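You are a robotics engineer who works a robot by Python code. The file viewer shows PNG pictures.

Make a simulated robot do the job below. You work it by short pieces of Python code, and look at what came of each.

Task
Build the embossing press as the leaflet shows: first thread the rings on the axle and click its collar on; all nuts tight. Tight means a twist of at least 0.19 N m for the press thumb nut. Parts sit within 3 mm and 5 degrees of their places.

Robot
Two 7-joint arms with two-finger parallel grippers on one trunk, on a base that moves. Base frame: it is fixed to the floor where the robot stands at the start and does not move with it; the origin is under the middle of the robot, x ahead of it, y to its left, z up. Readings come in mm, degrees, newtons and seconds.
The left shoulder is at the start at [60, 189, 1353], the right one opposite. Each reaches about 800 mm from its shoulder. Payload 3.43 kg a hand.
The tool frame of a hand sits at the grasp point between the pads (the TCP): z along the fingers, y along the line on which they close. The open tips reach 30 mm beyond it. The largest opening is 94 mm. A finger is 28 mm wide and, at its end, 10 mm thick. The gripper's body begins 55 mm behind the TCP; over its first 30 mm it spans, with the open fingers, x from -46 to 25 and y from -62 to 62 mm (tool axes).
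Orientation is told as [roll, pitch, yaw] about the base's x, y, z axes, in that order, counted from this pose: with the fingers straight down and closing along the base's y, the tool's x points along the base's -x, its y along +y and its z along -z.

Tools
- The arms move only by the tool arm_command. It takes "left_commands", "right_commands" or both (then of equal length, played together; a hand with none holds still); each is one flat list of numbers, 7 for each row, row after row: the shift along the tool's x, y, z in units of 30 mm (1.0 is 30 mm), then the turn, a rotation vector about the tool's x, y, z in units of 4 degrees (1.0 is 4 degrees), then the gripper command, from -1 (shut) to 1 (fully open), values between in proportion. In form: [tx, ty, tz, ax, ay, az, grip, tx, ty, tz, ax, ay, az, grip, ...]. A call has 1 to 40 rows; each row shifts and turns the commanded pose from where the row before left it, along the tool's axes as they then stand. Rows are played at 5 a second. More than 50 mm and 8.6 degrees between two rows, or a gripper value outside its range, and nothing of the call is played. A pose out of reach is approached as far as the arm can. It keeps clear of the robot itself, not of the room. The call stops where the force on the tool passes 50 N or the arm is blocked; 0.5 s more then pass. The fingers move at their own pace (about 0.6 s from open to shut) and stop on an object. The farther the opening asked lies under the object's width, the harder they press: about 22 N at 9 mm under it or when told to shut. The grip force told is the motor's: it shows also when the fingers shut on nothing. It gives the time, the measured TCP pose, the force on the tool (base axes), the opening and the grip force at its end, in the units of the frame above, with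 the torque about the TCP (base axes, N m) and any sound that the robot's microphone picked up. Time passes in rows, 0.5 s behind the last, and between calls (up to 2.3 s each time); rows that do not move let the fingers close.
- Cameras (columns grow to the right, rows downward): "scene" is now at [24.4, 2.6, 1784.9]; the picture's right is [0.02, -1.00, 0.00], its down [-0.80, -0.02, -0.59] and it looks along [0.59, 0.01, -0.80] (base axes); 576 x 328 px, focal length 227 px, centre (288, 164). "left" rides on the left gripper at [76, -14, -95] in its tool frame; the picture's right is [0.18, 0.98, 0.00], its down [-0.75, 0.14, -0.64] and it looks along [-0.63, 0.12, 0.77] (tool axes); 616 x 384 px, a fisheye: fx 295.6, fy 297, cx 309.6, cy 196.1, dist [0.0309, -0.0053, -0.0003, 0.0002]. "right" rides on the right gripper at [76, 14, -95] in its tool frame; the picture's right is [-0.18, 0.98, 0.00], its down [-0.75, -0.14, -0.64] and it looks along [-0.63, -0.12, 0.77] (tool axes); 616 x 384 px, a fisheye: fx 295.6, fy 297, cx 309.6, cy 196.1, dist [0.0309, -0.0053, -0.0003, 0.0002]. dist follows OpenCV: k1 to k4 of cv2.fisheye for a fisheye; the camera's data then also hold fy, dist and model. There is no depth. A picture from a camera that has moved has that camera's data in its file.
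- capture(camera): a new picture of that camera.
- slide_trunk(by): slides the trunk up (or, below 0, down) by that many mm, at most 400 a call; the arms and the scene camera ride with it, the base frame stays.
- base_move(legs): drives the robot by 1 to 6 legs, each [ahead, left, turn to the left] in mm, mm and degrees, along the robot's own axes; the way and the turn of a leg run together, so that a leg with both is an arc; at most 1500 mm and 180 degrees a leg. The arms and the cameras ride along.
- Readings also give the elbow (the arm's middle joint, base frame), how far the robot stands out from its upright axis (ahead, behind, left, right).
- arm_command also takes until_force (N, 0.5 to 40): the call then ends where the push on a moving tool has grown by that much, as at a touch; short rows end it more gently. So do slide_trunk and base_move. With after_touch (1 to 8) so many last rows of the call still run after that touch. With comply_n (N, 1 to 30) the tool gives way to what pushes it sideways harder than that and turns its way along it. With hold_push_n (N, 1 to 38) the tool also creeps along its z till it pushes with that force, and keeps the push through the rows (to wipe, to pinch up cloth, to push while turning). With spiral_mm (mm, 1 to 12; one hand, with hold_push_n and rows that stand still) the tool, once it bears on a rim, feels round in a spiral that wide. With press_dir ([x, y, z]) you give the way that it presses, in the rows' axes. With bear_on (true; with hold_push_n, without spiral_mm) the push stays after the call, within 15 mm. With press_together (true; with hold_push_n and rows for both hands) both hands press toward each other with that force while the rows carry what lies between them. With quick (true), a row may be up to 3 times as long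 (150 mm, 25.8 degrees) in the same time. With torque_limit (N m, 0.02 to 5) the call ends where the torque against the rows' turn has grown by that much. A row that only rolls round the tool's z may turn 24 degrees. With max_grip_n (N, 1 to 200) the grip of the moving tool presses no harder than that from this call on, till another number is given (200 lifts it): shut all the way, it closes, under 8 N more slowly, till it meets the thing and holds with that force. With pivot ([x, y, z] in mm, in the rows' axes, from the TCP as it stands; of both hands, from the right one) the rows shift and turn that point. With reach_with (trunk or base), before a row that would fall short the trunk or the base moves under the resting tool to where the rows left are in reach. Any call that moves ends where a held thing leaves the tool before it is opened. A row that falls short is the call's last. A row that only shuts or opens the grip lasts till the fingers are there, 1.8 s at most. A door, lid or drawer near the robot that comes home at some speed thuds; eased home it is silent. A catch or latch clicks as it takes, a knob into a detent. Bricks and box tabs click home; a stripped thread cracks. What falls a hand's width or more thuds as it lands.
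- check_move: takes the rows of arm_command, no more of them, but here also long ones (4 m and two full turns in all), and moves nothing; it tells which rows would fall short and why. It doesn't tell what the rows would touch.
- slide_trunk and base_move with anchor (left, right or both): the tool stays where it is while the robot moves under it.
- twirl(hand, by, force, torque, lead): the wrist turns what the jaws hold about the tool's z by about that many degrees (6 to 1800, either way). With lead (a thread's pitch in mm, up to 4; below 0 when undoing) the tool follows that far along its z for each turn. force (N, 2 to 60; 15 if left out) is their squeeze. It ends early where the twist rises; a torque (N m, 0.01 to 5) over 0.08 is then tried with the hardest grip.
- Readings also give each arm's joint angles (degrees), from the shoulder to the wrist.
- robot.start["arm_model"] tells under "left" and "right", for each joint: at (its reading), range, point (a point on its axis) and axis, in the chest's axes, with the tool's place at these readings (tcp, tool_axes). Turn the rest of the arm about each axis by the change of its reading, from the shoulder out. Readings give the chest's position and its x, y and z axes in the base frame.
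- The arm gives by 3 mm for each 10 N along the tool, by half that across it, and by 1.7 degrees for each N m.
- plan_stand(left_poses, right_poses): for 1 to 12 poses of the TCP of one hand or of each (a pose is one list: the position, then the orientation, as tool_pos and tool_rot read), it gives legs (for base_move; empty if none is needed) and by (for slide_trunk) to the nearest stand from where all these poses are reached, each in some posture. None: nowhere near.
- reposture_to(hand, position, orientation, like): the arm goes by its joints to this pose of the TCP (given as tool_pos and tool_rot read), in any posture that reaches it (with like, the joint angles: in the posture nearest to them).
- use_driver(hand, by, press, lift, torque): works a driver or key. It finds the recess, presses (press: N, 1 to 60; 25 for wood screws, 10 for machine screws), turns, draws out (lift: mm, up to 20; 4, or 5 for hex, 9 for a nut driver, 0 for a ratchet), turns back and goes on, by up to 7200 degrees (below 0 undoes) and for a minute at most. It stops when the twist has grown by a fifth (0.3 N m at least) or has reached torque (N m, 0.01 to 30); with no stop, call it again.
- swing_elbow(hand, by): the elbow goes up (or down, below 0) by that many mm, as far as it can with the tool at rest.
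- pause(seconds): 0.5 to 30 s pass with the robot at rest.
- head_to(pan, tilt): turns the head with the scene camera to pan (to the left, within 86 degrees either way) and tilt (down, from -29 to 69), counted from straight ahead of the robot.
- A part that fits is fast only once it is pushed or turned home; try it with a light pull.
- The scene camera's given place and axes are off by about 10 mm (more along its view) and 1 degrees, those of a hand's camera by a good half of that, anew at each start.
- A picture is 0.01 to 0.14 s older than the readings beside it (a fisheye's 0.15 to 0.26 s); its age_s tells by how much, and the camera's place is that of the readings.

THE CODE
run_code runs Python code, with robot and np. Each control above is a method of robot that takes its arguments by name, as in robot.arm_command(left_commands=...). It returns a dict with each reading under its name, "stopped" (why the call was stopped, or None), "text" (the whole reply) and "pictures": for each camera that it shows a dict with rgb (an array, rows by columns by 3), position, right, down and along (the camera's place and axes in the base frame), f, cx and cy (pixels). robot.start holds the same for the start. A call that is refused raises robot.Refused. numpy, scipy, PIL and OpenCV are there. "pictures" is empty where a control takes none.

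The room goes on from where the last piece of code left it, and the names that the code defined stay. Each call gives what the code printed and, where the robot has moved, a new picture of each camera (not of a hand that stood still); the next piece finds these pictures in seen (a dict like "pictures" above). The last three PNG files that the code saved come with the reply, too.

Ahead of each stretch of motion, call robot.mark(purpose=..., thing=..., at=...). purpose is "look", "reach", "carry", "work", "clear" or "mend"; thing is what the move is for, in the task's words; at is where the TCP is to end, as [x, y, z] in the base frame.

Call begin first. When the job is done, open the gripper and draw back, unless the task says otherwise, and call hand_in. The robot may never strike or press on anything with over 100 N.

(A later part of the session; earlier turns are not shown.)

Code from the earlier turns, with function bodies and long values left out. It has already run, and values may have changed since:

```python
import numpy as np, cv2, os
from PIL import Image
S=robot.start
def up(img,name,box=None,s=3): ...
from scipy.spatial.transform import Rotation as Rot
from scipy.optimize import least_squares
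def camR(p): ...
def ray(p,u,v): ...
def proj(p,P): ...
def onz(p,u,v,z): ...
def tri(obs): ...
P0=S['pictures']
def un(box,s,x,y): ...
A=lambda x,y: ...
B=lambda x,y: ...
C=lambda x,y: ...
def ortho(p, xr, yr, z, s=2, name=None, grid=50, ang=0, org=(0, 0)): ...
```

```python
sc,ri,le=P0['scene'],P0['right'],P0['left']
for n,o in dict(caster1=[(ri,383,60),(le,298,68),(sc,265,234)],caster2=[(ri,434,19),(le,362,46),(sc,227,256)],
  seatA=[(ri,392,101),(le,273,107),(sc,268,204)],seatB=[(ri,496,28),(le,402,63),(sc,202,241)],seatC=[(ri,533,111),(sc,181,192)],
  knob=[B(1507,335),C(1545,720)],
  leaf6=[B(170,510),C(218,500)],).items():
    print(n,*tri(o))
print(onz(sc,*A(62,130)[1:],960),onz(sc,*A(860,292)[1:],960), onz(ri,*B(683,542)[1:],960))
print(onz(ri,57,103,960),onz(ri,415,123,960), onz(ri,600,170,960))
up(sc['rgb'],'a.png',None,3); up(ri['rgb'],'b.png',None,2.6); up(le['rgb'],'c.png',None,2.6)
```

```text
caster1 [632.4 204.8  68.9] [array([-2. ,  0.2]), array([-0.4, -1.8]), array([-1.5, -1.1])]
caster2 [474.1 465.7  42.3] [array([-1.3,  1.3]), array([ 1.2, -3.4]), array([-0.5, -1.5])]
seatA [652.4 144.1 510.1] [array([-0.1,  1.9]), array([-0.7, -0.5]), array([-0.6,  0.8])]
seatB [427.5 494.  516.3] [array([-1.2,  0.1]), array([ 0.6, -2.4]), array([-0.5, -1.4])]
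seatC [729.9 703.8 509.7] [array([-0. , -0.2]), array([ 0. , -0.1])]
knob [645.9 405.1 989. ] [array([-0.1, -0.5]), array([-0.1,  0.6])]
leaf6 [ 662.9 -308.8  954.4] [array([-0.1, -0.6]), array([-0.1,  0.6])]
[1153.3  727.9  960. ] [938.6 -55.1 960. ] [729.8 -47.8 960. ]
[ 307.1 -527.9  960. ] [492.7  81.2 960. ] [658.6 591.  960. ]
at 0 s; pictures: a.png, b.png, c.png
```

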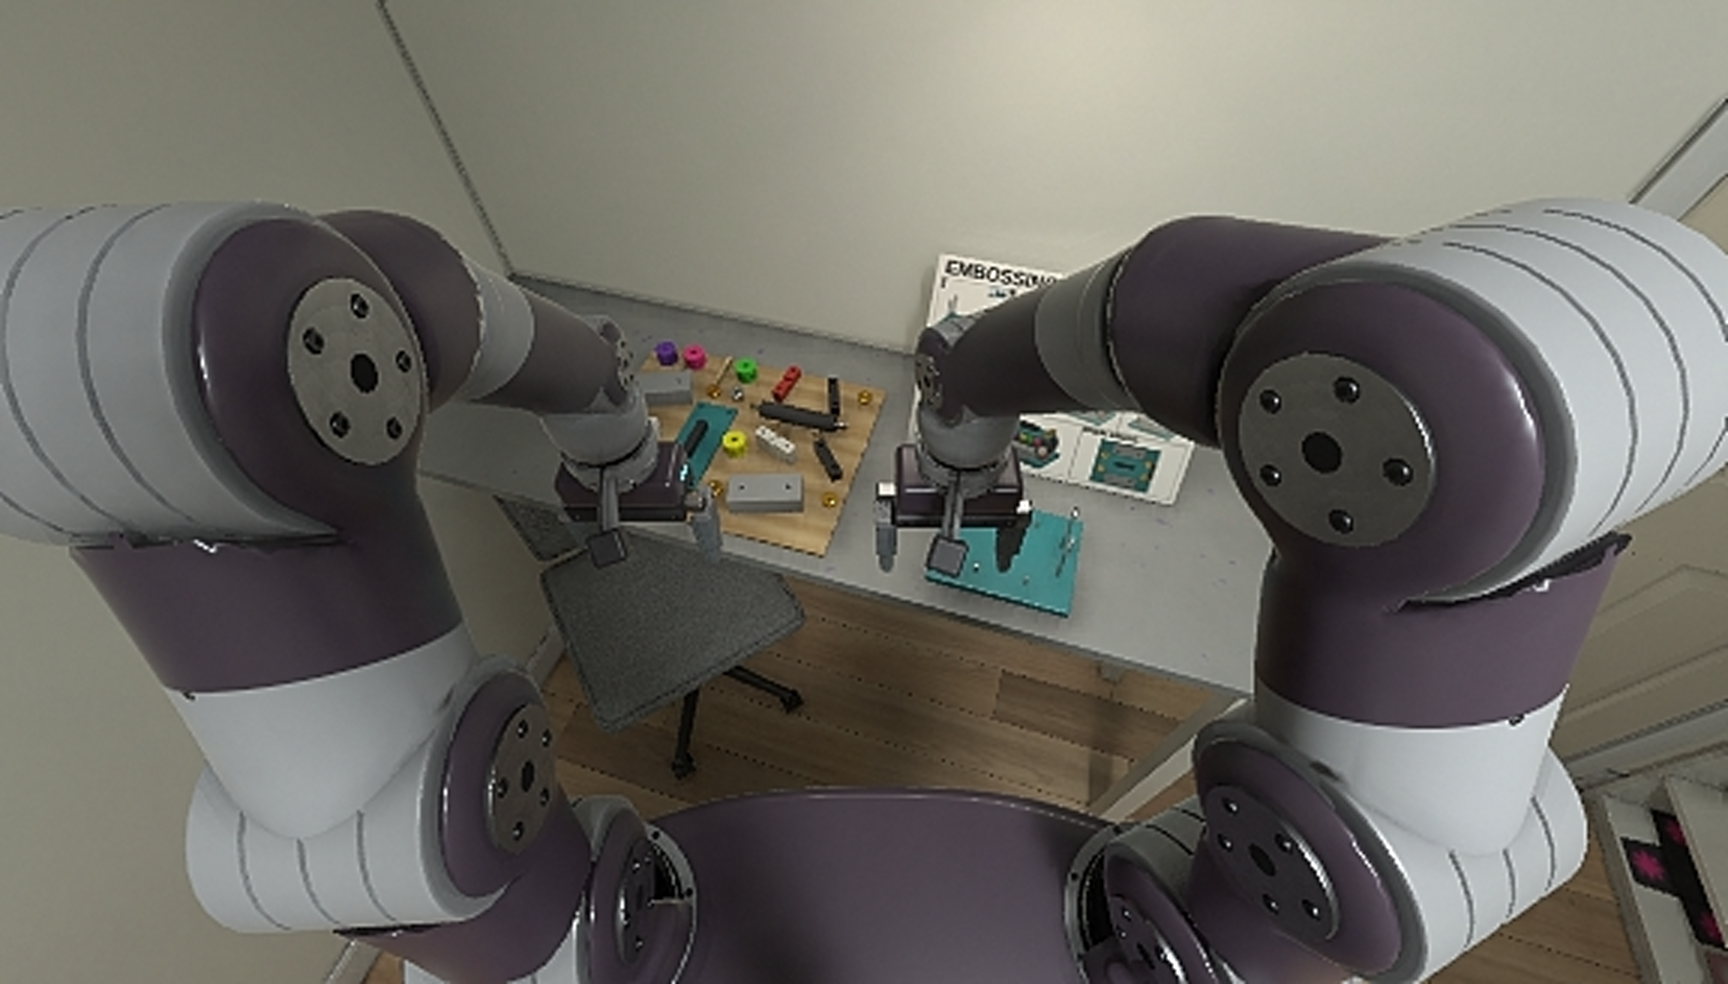

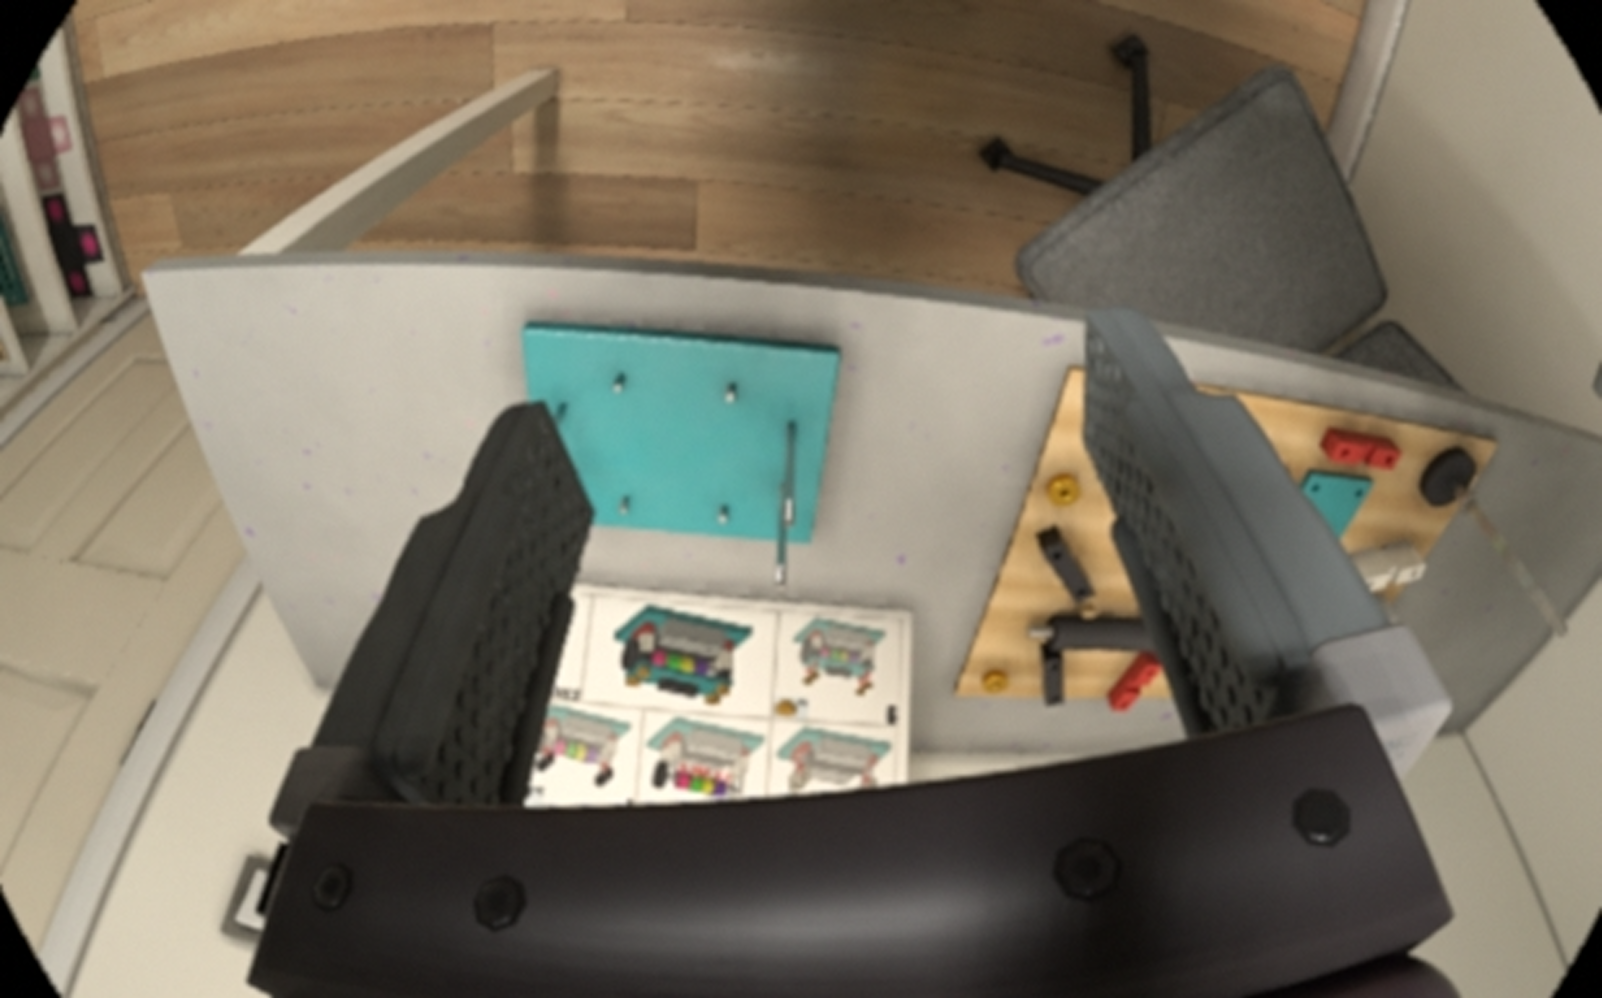

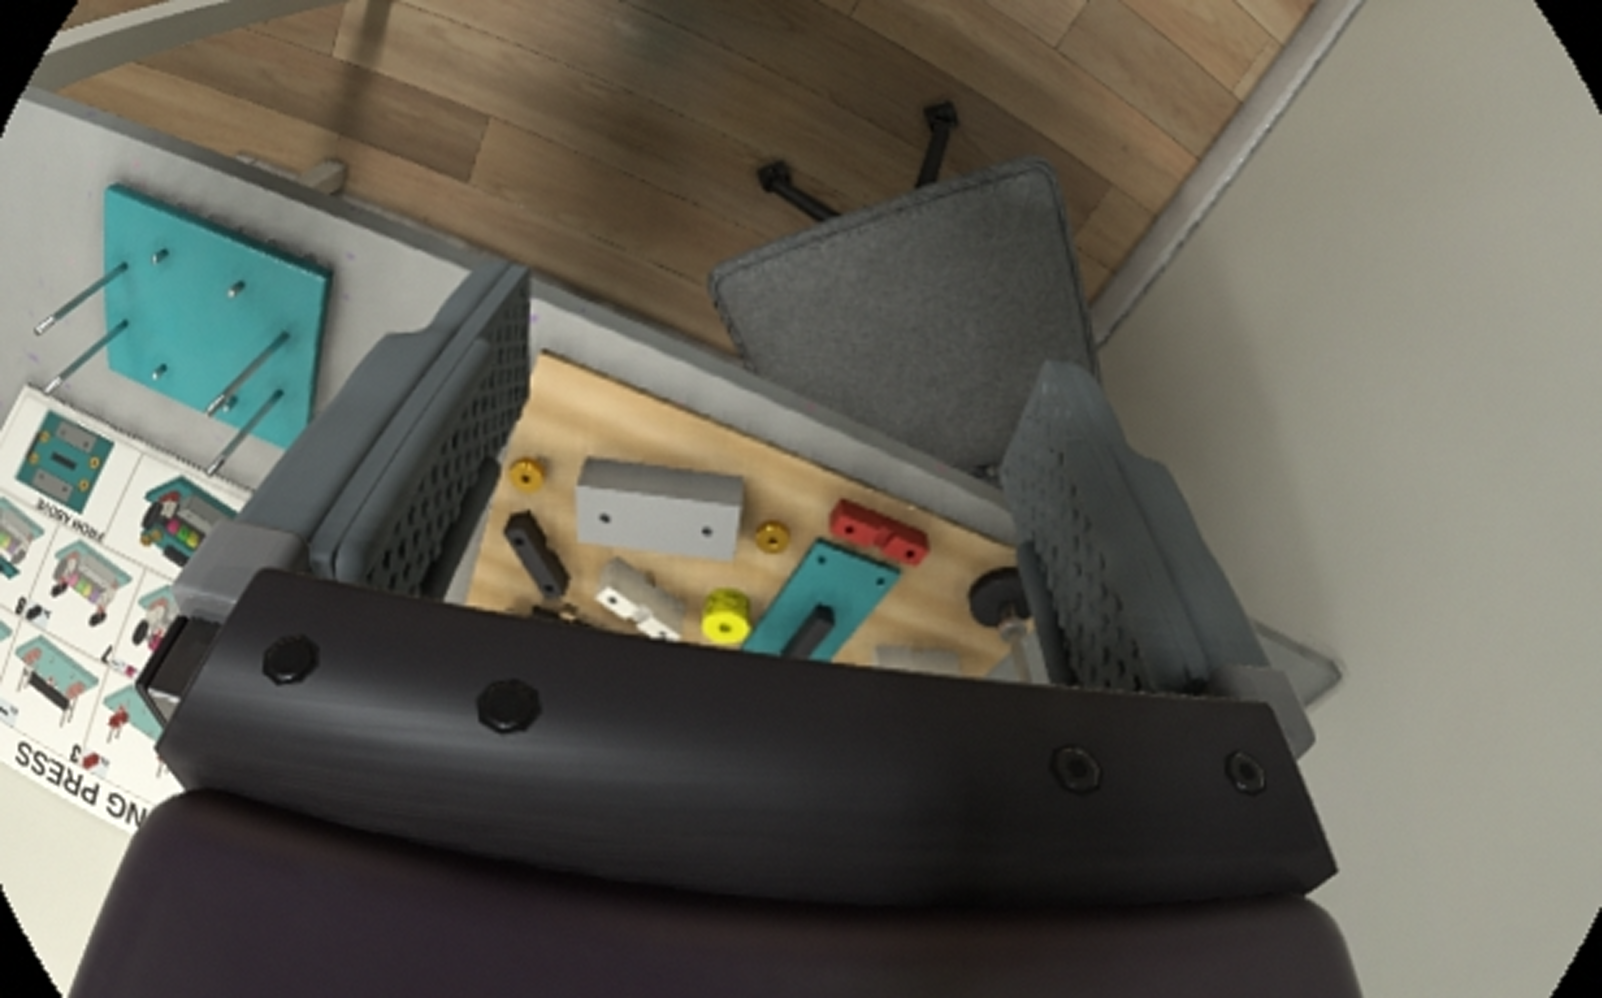

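```python
R0=np.diag([-1.,1,-1])
def Rrpy(r): return Rot.from_euler('xyz',r,degrees=True).as_matrix()@R0
def rpy(R): return Rot.from_matrix(R@R0).as_euler('xyz',degrees=True)
def Rz(a): return Rot.from_euler('z',a,degrees=True).as_matrix()
def Ry(a): return Rot.from_euler('y',a,degrees=True).as_matrix()
def Rx(a): return Rot.from_euler('x',a,degrees=True).as_matrix()
AM=S['arm_model']
def fk_chest(h,q,pts=False):
    m=AM[h]; R=np.eye(3); t=np.zeros(3); P=[]
    for i in range(7):
        a=np.array(m['axis'][i]); a=a/np.linalg.norm(a); p=np.array(m['point'][i])
        P.append(R@p+t)
        Ri=Rot.from_rotvec(a*np.radians(q[i]-m['at'][i])).as_matrix()
        t=R@(p-Ri@p)+t; R=R@Ri
    T=np.array(m['tool_axes']).T
    out=(R@np.array(m['tcp'])+t, R@T)
    return out+(np.array(P),) if pts else out
def ik(h,pos,R,chest,q0=None,tries=1):
    cp,ch=np.array(chest[:3],float),Rz(chest[3])
    pl=ch.T@(np.array(pos)-cp); Rl=ch.T@R
    lo,hi=np.array(AM[h]['range']).T
    q0=np.array(AM[h]['at'] if q0 is None else q0,float); best=None
    rng=np.random.default_rng(0)
    for k in range(tries):
        qs=np.clip(q0,lo+1,hi-1) if k==0 else rng.uniform(lo+1,hi-1)
        def f(q):
            p,Rq=fk_chest(h,q)
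            return np.r_[p-pl,300*Rot.from_matrix(Rq@Rl.T).as_rotvec(),0.003*(q-qs)]
        r=least_squares(f,qs,bounds=(lo,hi),max_nfev=60)
        e=np.linalg.norm(r.fun[:6])
        if best is None or e<best[0]: best=(e,r.x)
        if e<0.5: break
    return best
TH=-16.5
def T2B(u,v,z=None):
    p=Rz(TH)@np.array([u,v,0 if z is None else z]); return p[:2] if z is None else p
def B2T(p): 
    p=np.asarray(p,float); return (Rz(-TH)@np.r_[p[:2],p[2] if len(p)>2 else 0])
# leaflet top-left corner and axle height
o,d=ray(sc,*A(918,88)[1:]); oT,dT=B2T(o),B2T(d); print('leaf TL',oT+dT*(161-oT[1])/dT[1])
o,d=ray(ri,1562/2.6,632/2.6); t=np.dot(np.array([646,405])-o[:2],d[:2])/np.dot(d[:2],d[:2]); print('axle tip',o+t*d)
for n,px,z in [('purple',A(373,277),995),('pink',A(430,285),995),('green',A(532,310),995),('yellow',A(510,458),995),('collar',A(513,365),975),('nutfar',A(768,373),975)]:
    p=onz(*px,z); print(n,p,B2T(p))
for cz in (1353,1280,1220):
  for (bu,bv) in ((170,200),(200,220)):
    ch=np.r_[T2B(bu,bv),cz,TH]
    print(cz,bu,bv,[ (n,round(ik(h,T2B(*p),Rrpy([0,0,TH]),ch)[0],1)) for n,h,p in [('purple','left',(770,610,995)),('nutfar','left',(800,255,985)),('plateR','left',(564,-105,1000)),('plateR','right',(564,-105,1000)),('nutfar','right',(800,255,985)),('axle','left',(504,572,1000))]])
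```

```text
leaf TL [ 815.7  161.  1241.2]
axle tip [ 648.3  403.1 1157. ]
purple [908.5 363.3 995. ] [767.9 606.4 995. ]
pink [899.7 312.8 995. ] [773.8 555.5 995. ]
green [871.2 222.2 995. ] [772.2 460.5 995. ]
yellow [707.4 218.1 995. ] [616.4 410.1 995. ]
collar [826.5 235.1 975. ] [725.7 460.1 975. ]
nutfar [822.3  23.4 975. ] [781.8 256.  975. ]
1353 170 200 [('purple', np.float64(16.4)), ('nutfar', np.float64(18.5)), ('plateR', np.float64(24.2)), ('plateR', np.float64(0.0)), ('nutfar', np.float64(44.0)), ('axle', np.float64(0.0))]
1353 200 220 [('purple', np.float64(0.0)), ('nutfar', np.float64(1.4)), ('plateR', np.float64(24.8)), ('plateR', np.float64(0.0)), ('nutfar', np.float64(18.0)), ('axle', np.float64(0.0))]
1280 170 200 [('purple', np.float64(16.3)), ('nutfar', np.float64(16.9)), ('plateR', np.float64(24.2)), ('plateR', np.float64(0.0)), ('nutfar', np.float64(40.2)), ('axle', np.float64(0.0))]
1280 200 220 [('purple', np.float64(0.0)), ('nutfar', np.float64(1.2)), ('plateR', np.float64(24.7)), ('plateR', np.float64(0.0)), ('nutfar', np.float64(16.4)), ('axle', np.float64(0.0))]
1220 170 200 [('purple', np.float64(23.6)), ('nutfar', np.float64(23.0)), ('plateR', np.float64(31.4)), ('plateR', np.float64(0.0)), ('nutfar', np.float64(44.7)), ('axle', np.float64(0.0))]
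1220 200 220 [('purple', np.float64(2.8)), ('nutfar', np.float64(8.6)), ('plateR', np.float64(31.9)), ('plateR', np.float64(0.0)), ('nutfar', np.float64(22.6)), ('axle', np.float64(0.0))]
at 0 s; pictures: none, as the robot has not moved
```

```python
LOG=[]   # all readings
PICS=[]  # all pictures with the tool pose beside them
ST=dict(S)
def note_read(r):
    for k,v in r.items():
        if k not in('pictures','text','stopped'): ST[k]=v
    LOG.append({k:v for k,v in r.items() if k!='pictures'})
    return r
def pose(h): return np.array(ST[h+'_tool_pos'],float),Rrpy(ST[h+'_tool_rot'])
def base_to(u,v,hd=TH,**kw):
    x,y,a=ST['robot x, y, heading']; d=Rz(-a)@np.r_[T2B(u,v)-[x,y],0]; th=hd-a
    l=Rz(-th/2)@d/np.sinc(np.radians(th/2)/np.pi)
    r=note_read(robot.base_move(legs=[[float(l[0]),float(l[1]),float(th)]],**kw)); return r
robot.mark(purpose='reach',thing='parts of the embossing press',at=[float(a) for a in T2B(585,387,1269)])
r=base_to(225,180)
print(r['text']); print(r['pictures'].keys())
```

```text
t: 2.5
left_tool_pos: [671.1, 205.4, 1269.5]
left_tool_rot: [-0.1, 0.2, -16.0]
left_ft_force: [0.2, -0.3, 0.2]
left_wrist_torque: [0.0, 0.01, -0.01]
left_grip_width: 94.1
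left_finger_force: 0.1
left_joint angles: [3.2, 8.7, 4.8, 125.4, 0.0, 41.2, -3.3]
left_elbow: [470.6, 249.7, 1657.4]
right_tool_pos: [582.3, -47.4, 1280.7]
right_tool_rot: [-0.1, 0.2, -16.0]
right_ft_force: [-0.3, -0.6, -0.4]
right_wrist_torque: [0.01, 0.02, 0.0]
right_grip_width: 94.1
right_finger_force: 0.1
right_joint angles: [-24.2, 7.5, 7.8, 119.8, 0.0, 45.1, 24.2]
right_elbow: [365.6, -72.5, 1652.5]
trunk travel left (down, up): [-925.0, 65.0]
robot x, y, heading: [266.4, 107.2, -16.1]
stands out: [407.0, 260.0, 269.0, 274.0]
chest position: [269.5, 106.2, 1352.2]
chest axes: [[0.9612, -0.2758, -0.0021], [0.2758, 0.9612, -0.0009], [0.0023, 0.0003, 1.0]]
head pan, tilt: [1.4, 53.4]
dict_keys([])
at 2 s; pictures: scene, right, left
```

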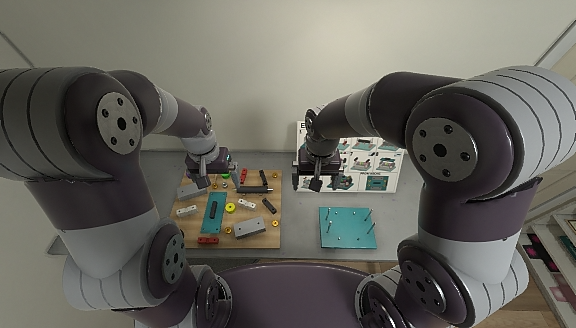

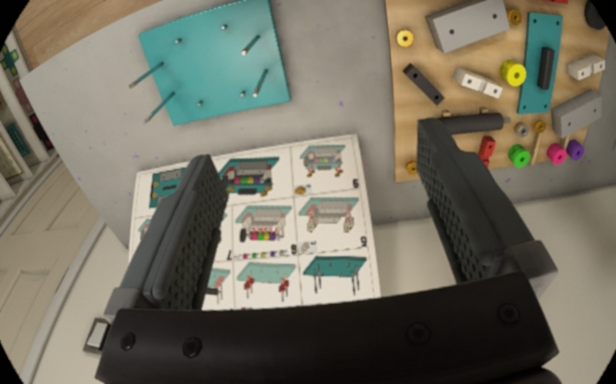

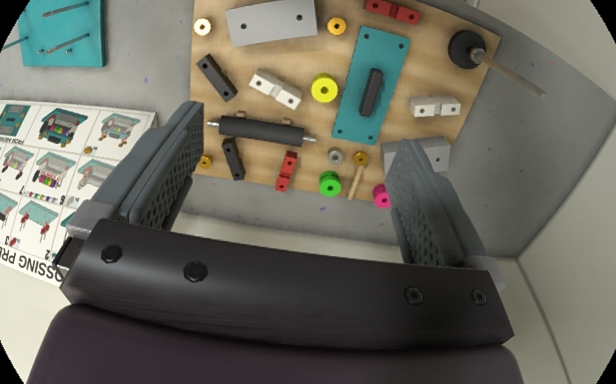

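```python
def keep(h,p,tag=''):
    p=dict(p); p['cam']=h; p['tag']=tag; p['t']=ST['t']
    if h!='scene': p['tp'],p['tR']=pose(h); p['q']=np.array(ST[h+'_joint angles']); p['gw']=ST[h+'_grip_width']
    PICS.append(p); return len(PICS)-1
def snap(h,tag='',n=1):
    ims=[]
    for i in range(n):
        r=robot.capture(camera=h); p=r['pictures'][h]; ims.append(p['rgb'].astype(np.float32))
    note_read(r)
    p=dict(p); p['rgb']=np.clip(np.mean(ims,0)+.5,0,255).astype(np.uint8)
    return keep(h,p,tag)
for h in ('scene','left','right'):
    p=dict(P0[h]); p['cam']=h;p['tag']='start';p['t']=0
    if h!='scene': p['tp']=np.array(S[h+'_tool_pos']);p['tR']=Rrpy(S[h+'_tool_rot']);p['q']=np.array(S[h+'_joint angles']);p['gw']=94
    PICS.append(p)
r=robot.capture(camera='left'); print(r['text'])
i=[snap(h,'stand',4) for h in ('scene','left','right')]; print(i, ST['t'])
for p in PICS:
    if p['cam']!='scene': print(p['cam'],p['tR'].T@(p['position']-p['tp']), np.round(Rot.from_matrix(p['tR'].T@camR(p)).as_euler('xyz',degrees=True),2).tolist())
up(PICS[4]['rgb'],'a.png',(180,0,560,220),4.5)
up(PICS[5]['rgb'][::-1,::-1].copy(),'b.png',(220,60,500,260),6)
up(PICS[4]['rgb'][::-1,::-1].copy(),'c.png',(450,70,616,290),6)
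```

```text
taken
[3, 4, 5] 2.5
left [ 78.1 -15.9 -94.8] [-40.0, 0.05, 79.41]
right [ 76.2  13.4 -93.7] [-39.88, -0.05, 100.6]
left [ 76.8 -14.6 -94.2] [-39.96, 0.01, 79.45]
right [ 74.7  13.8 -94.7] [-39.9, -0.0, 100.58]
at 2 s; pictures: a.png, b.png, c.png
```

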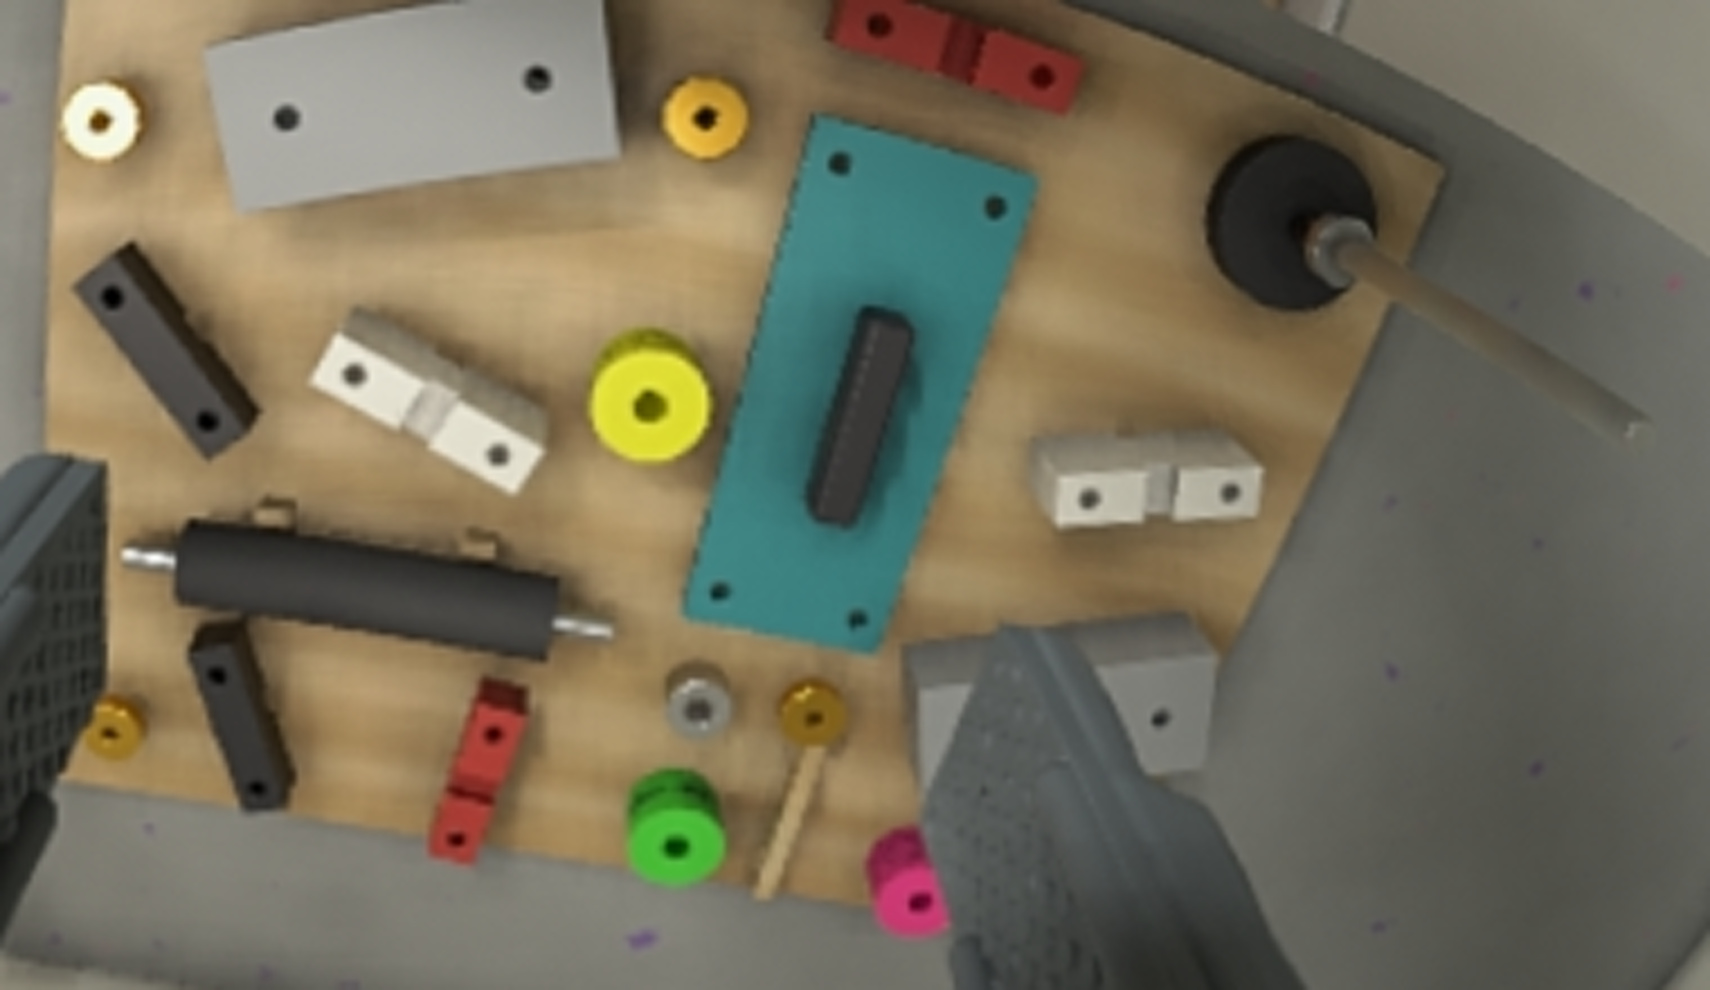

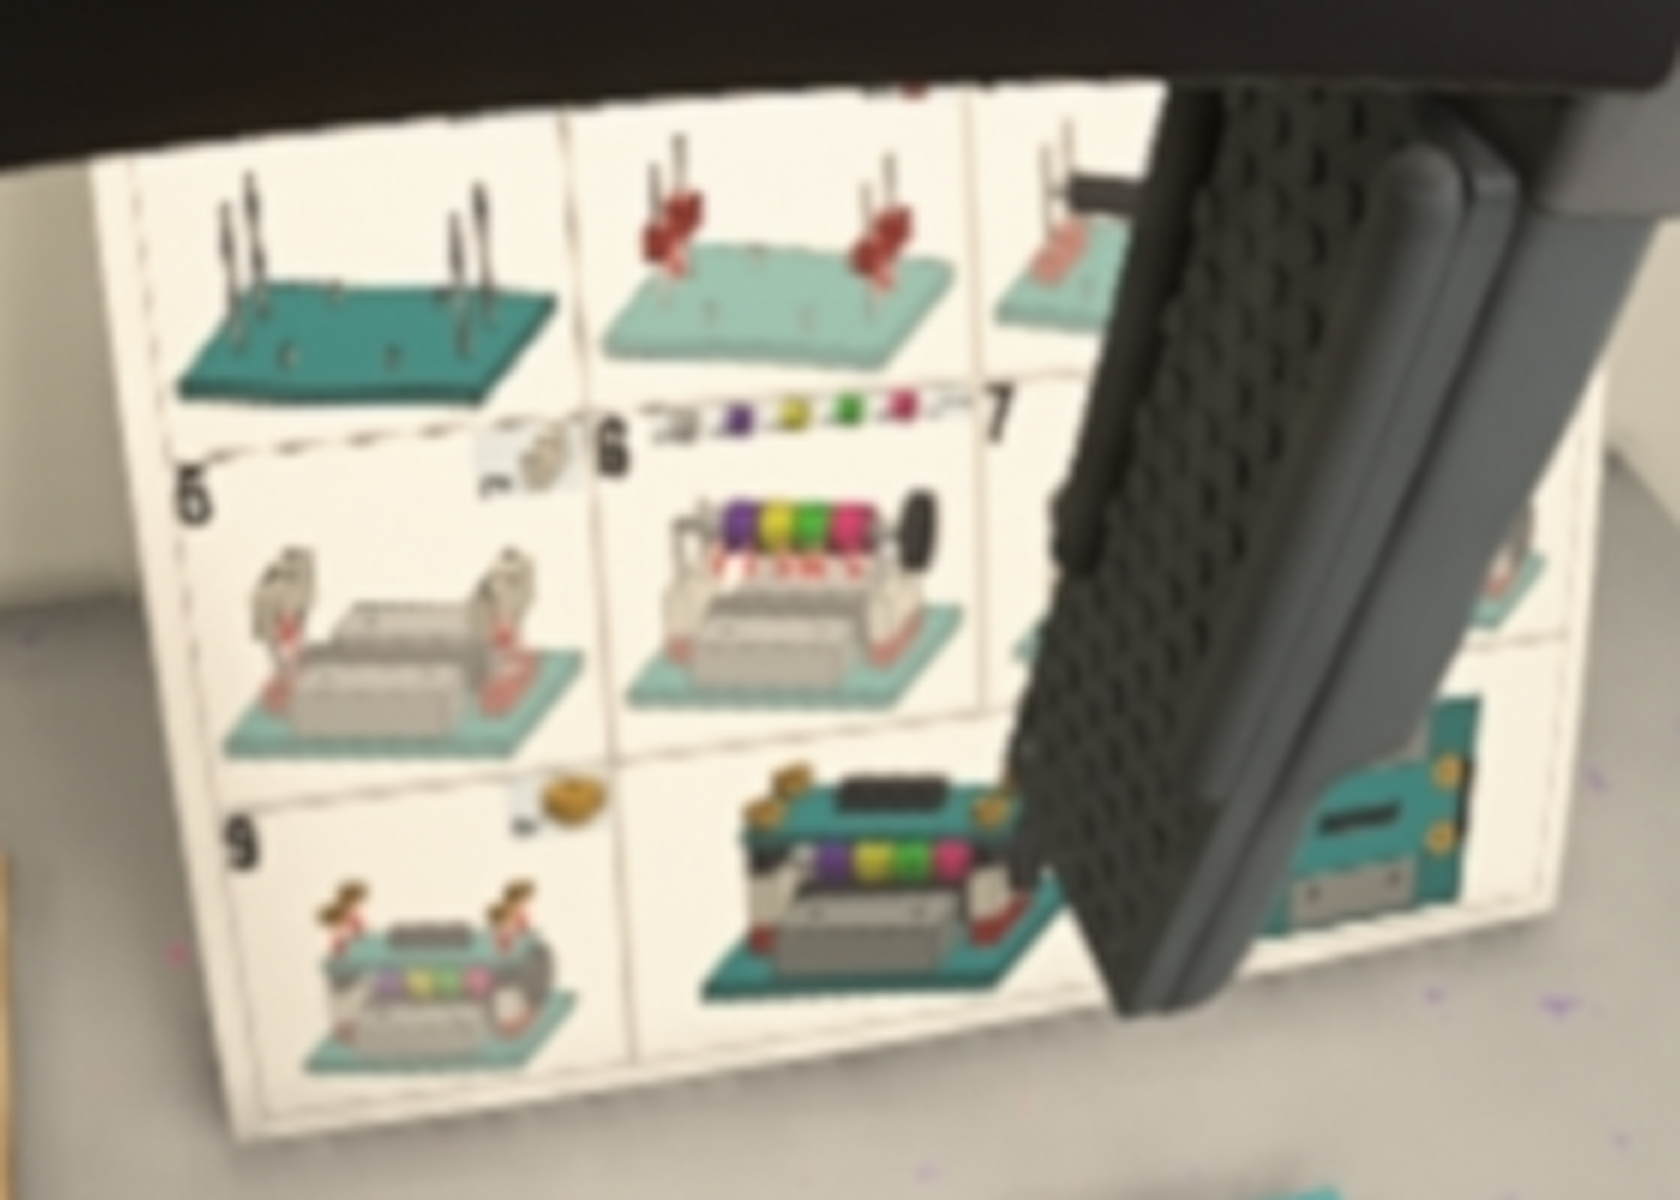

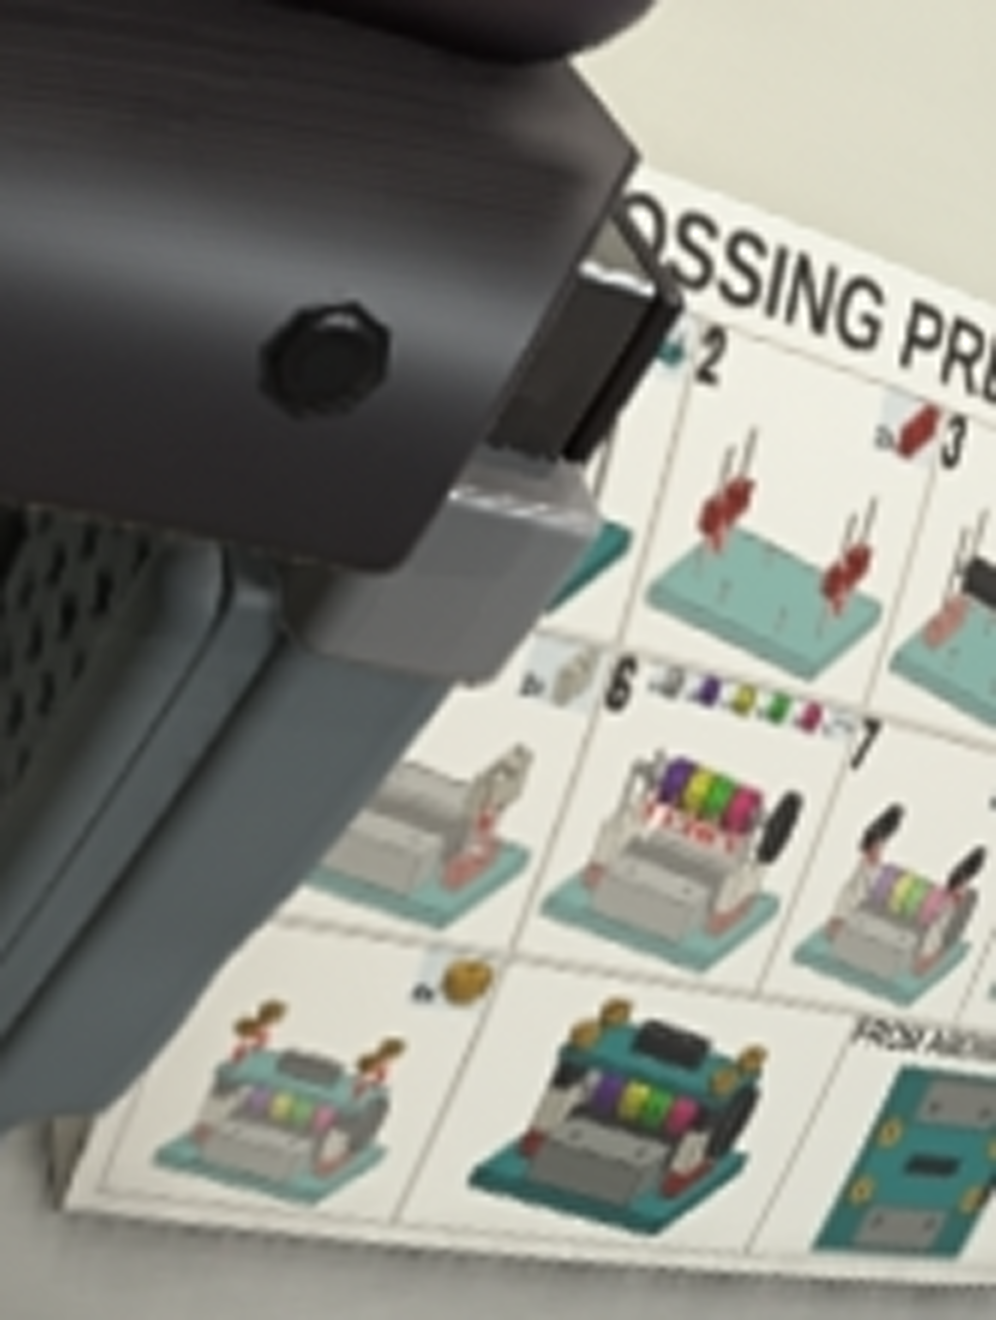

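```python
sc,le,ri=PICS[3],PICS[4],PICS[5]
def flip(box,s,x,y):
    a,b=un(box,s,x,y); return 615-a,383-b
Bf=lambda x,y:(ri,)+flip((220,60),6,x,y)
Cf=lambda x,y:(le,)+flip((450,70),6,x,y)
pts={}
for n,o in dict(BL=[Bf(238,1140),Cf(60,1208)],n6=[Bf(615,445),Cf(618,685)],n7=[Bf(998,412),Cf(862,745)],nut=[Bf(575,800),Cf(465,980)],red=[Bf(672,228),Cf(726,505)],purp=[Bf(740,418),Cf(708,690)],x=[Bf(612,768),Cf(512,958)]).items():
    P,e=tri(o); pts[n]=B2T(P); print(n,B2T(P),e)
print(B2T(onz(*Bf(1556,908),960)),B2T(onz(*Bf(238,1140),960)))
CAMT={'left':np.array([76,-14,-95.]),'right':np.array([76,14,-95.])}
CAMR={h:Rot.from_euler('xyz',[-39.95,0,a],degrees=True).as_matrix() for h,a in (('left',79.42),('right',100.58))}
def fakecam(h,pos,R):
    p=dict(le); Rc=R@CAMR[h]; p['position']=pos+R@CAMT[h]; p['right'],p['down'],p['along']=Rc.T; return p
```

```text
BL [717.9 165.9 964. ] [array([-0.2, -1.8]), array([-0.3,  1.8])]
n6 [ 799.3   55.1 1108.6] [array([-0.2, -3.2]), array([-0.6,  3. ])]
n7 [ 795.9  -38.5 1110.3] [array([-0.2, -3.2]), array([-0.6,  2.8])]
nut [ 757.9   70.8 1034.5] [array([-0.2, -2.4]), array([-0.4,  2.3])]
red [ 820.6   39.3 1153.5] [array([-0.2, -2.7]), array([-0.6,  2.4])]
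purp [ 799.4   25.7 1113.1] [array([-0.2, -3. ]), array([-0.6,  2.7])]
x [ 758.3   62.  1045.1] [array([-0.2, -2.1]), array([-0.4,  2. ])]
[ 721.3 -244.3  960. ] [723.4 166.2 960. ]
at 2 s; pictures: none, as the robot has not moved
```

```python
from scipy.spatial.transform import Slerp
from scipy.interpolate import CubicSpline
def TR(yaw=0,pitch=0,roll=0):
    # hand down, turned by yaw in the table frame; pitch>0 leans the fingers away from the robot (about the closing axis)
    return Rz(TH+yaw)@Ry(-pitch)@Rx(roll)@R0
GRIP={'left':1.,'right':1.}
def gcmd(w): return float(np.clip(2*w/94.-1,-1,1))
def path(start,wps,vmax=42.,wmax=7.8,blend=25.,ease=2,nmin=1):
    """start=(p,R,g); wps=[(p,R,g),..]; corners are rounded; returns the list of poses, one a row"""
    K=[start]+list(wps); P=[];Q=[];G=[]
    for a,b in zip(K[:-1],K[1:]):
        rv=Rot.from_matrix(a[1].T@b[1]).as_rotvec()
        L=max(np.linalg.norm(b[0]-a[0]),np.degrees(np.linalg.norm(rv))*vmax/wmax,0.2); n=max(2,int(np.ceil(L/0.5)))
        s=np.arange(n)/n
        P.append(a[0]+s[:,None]*(b[0]-a[0])); Q.append(a[1]@Rot.from_rotvec(s[:,None]*rv).as_matrix()); G.append(a[2]+s*(b[2]-a[2]))
    P=np.vstack(P+[K[-1][0][None]]); Q=np.concatenate(Q+[K[-1][1][None]]); G=np.r_[np.concatenate(G),K[-1][2]]
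    if len(K)>2 and blend>0:
        w=int(blend/0.5)|1
        from scipy.ndimage import uniform_filter1d as uf
        pad=lambda X:np.concatenate([np.repeat(X[:1],w,0),X,np.repeat(X[-1:],w,0)])
        P=uf(pad(P),w,axis=0,mode='nearest'); Q=uf(pad(Q),w,axis=0,mode='nearest'); G=uf(pad(G),w,mode='nearest')
    RQ=Rot.from_matrix(Q)
    dl=np.maximum(np.linalg.norm(np.diff(P,axis=0),axis=1)/vmax,np.degrees((RQ[:-1].inv()*RQ[1:]).magnitude())/wmax)
    c=np.r_[0,np.cumsum(dl+1e-9)]; tot=c[-1]
    n=max(nmin,1)
    while True:
        wt=np.minimum(np.minimum(np.arange(1,n+1),np.arange(n,0,-1))/(ease+1.),1.)
        if wt.sum()>=tot or (n<=2*ease+1 and tot/wt.sum()*wt.max()<=0.5): break
        n+=1
    cs=np.cumsum(wt)/wt.sum()*tot
    out=[]
    for x in cs:
        j=min(np.searchsorted(c,x),len(c)-1); j0=max(j-1,0); f=0 if j==j0 else np.clip((x-c[j0])/(c[j]-c[j0]),0,1)
        out.append((P[j0]+f*(P[j]-P[j0]),Rot.from_matrix(Q[j0]+f*(Q[j]-Q[j0])).as_matrix(),G[j0]+f*(G[j]-G[j0])))
    out[-1]=K[-1]
    return out
def rows_of(start,poses):
    p,R=start[0],start[1]; rows=[]
    for a,b,g in poses:
        rows+=list(R.T@(a-p)/30)+list(np.degrees(Rot.from_matrix(R.T@b).as_rotvec())/4)+[float(np.clip(g,-1,1))]
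        p,R=a,b
    return [float(x) for x in rows]
def chest(): return np.r_[ST['chest position'],ST['robot x, y, heading'][2]]
def iktrace(h,poses,ch=None,q=None):
    q=np.array(ST[h+'_joint angles']) if q is None else q; out=[]
    for p,R,g in poses:
        e,q=ik(h,p,R,chest() if ch is None else ch,q); out.append(np.r_[e,q])
    return np.array(out)
Rl=TR(10.6,0)@np.eye(3)
Rl=Rz(TH)@Ry(-16)@Rz(10.6)@R0
cam=T2B(583,-130,1268); pl=cam-Rl@CAMT['right']; print(B2T(pl),rpy(Rl))
fc=fakecam('right',pl,Rl); im=cv2.resize(ri['rgb'],None,fx=2,fy=2)
for v in (155,58,-38,-135,-235):
    for s in (10,95,172,255):
        u=proj(fc,T2B(720+.46*s,v,960+.888*s))*2; cv2.circle(im,(int(u[0]),int(u[1])),4,(255,0,0),-1)
for q in [(534,47,1063),(580,47,1063),(534,-101,1063),(580,-101,1063)]:
    u=proj(fc,T2B(*q))*2; cv2.circle(im,(int(u[0]),int(u[1])),4,(0,0,255),-1)
Image.fromarray(im).save('a.png')
st=pose('right')+(1.,); ps=path(st,[(pl,Rl,1.)]); print(len(ps)); print(iktrace('right',ps))
print(robot.check_move(right_commands=rows_of(st,ps))['text'])
```

```text
[ 683.5 -129.8 1198. ] [ -3.  -15.7  -5.5]
9
[[  0.  -22.2   7.7   8.3 120.2  -0.5  43.3  22. ]
 [  0.  -17.7   7.7   9.3 121.1  -1.4  40.   17.3]
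 [  0.  -11.    8.4  10.6 121.7  -2.2  35.1   9.7]
 [  0.   -4.2   9.9  11.7 121.4  -1.9  30.3   1.4]
 [  0.    2.4  12.1  12.8 120.1  -0.2  26.   -8. ]
 [  0.    8.6  15.   13.8 117.7   3.4  22.3 -18.9]
 [  0.   14.5  18.2  15.  114.1   9.2  19.7 -31.5]
 [  0.   18.1  20.4  16.  110.9  14.1  18.6 -40.6]
 [  0.   19.8  21.6  16.6 109.1  16.8  18.3 -45.3]]
every row is in reach
at 2 s; pictures: scene, a.png
```

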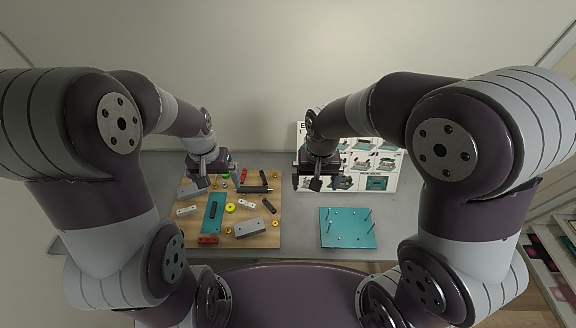

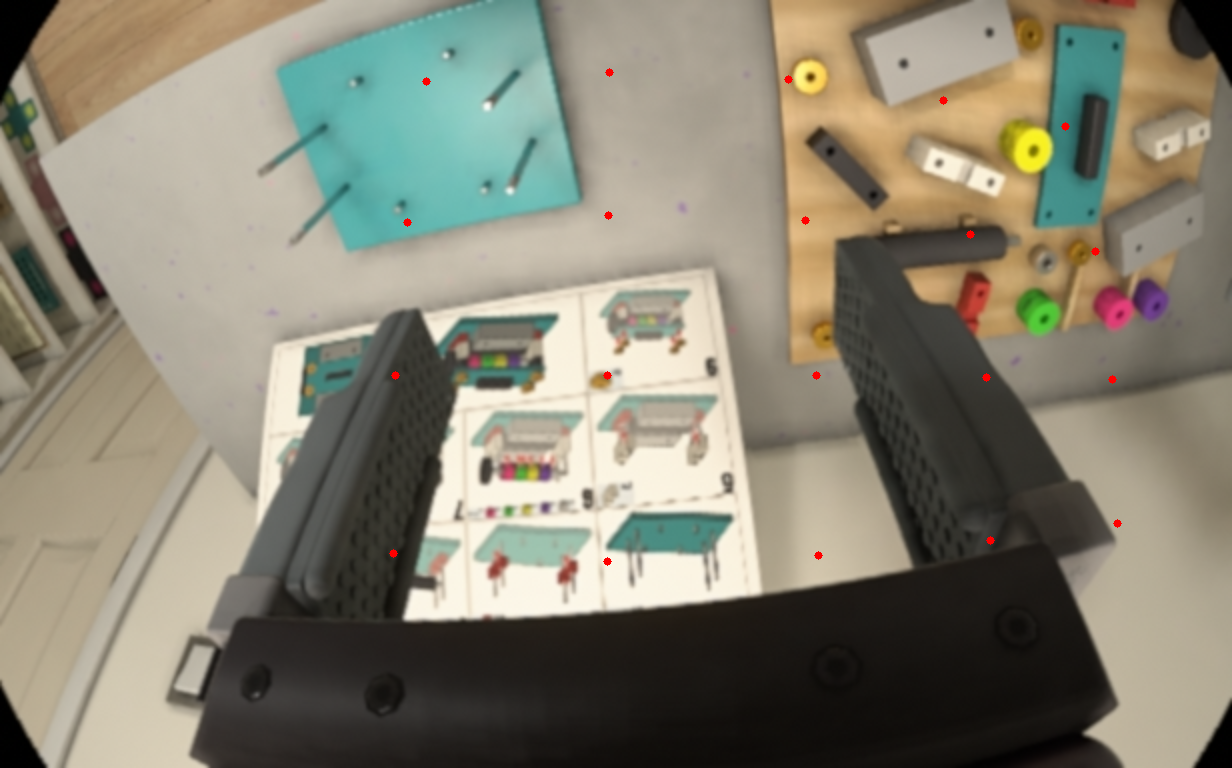

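```python
def oT(p,ur,vr,z,s=3,name=None,grid=50): return ortho(p,ur,vr,z,s,name,grid,ang=TH)
oT(PICS[4],(450,870),(190,660),990,3,'a.png')
oT(PICS[5],(450,870),(190,660),990,3,'b.png');
```

```text
at 2 s; pictures: a.png, b.png
```

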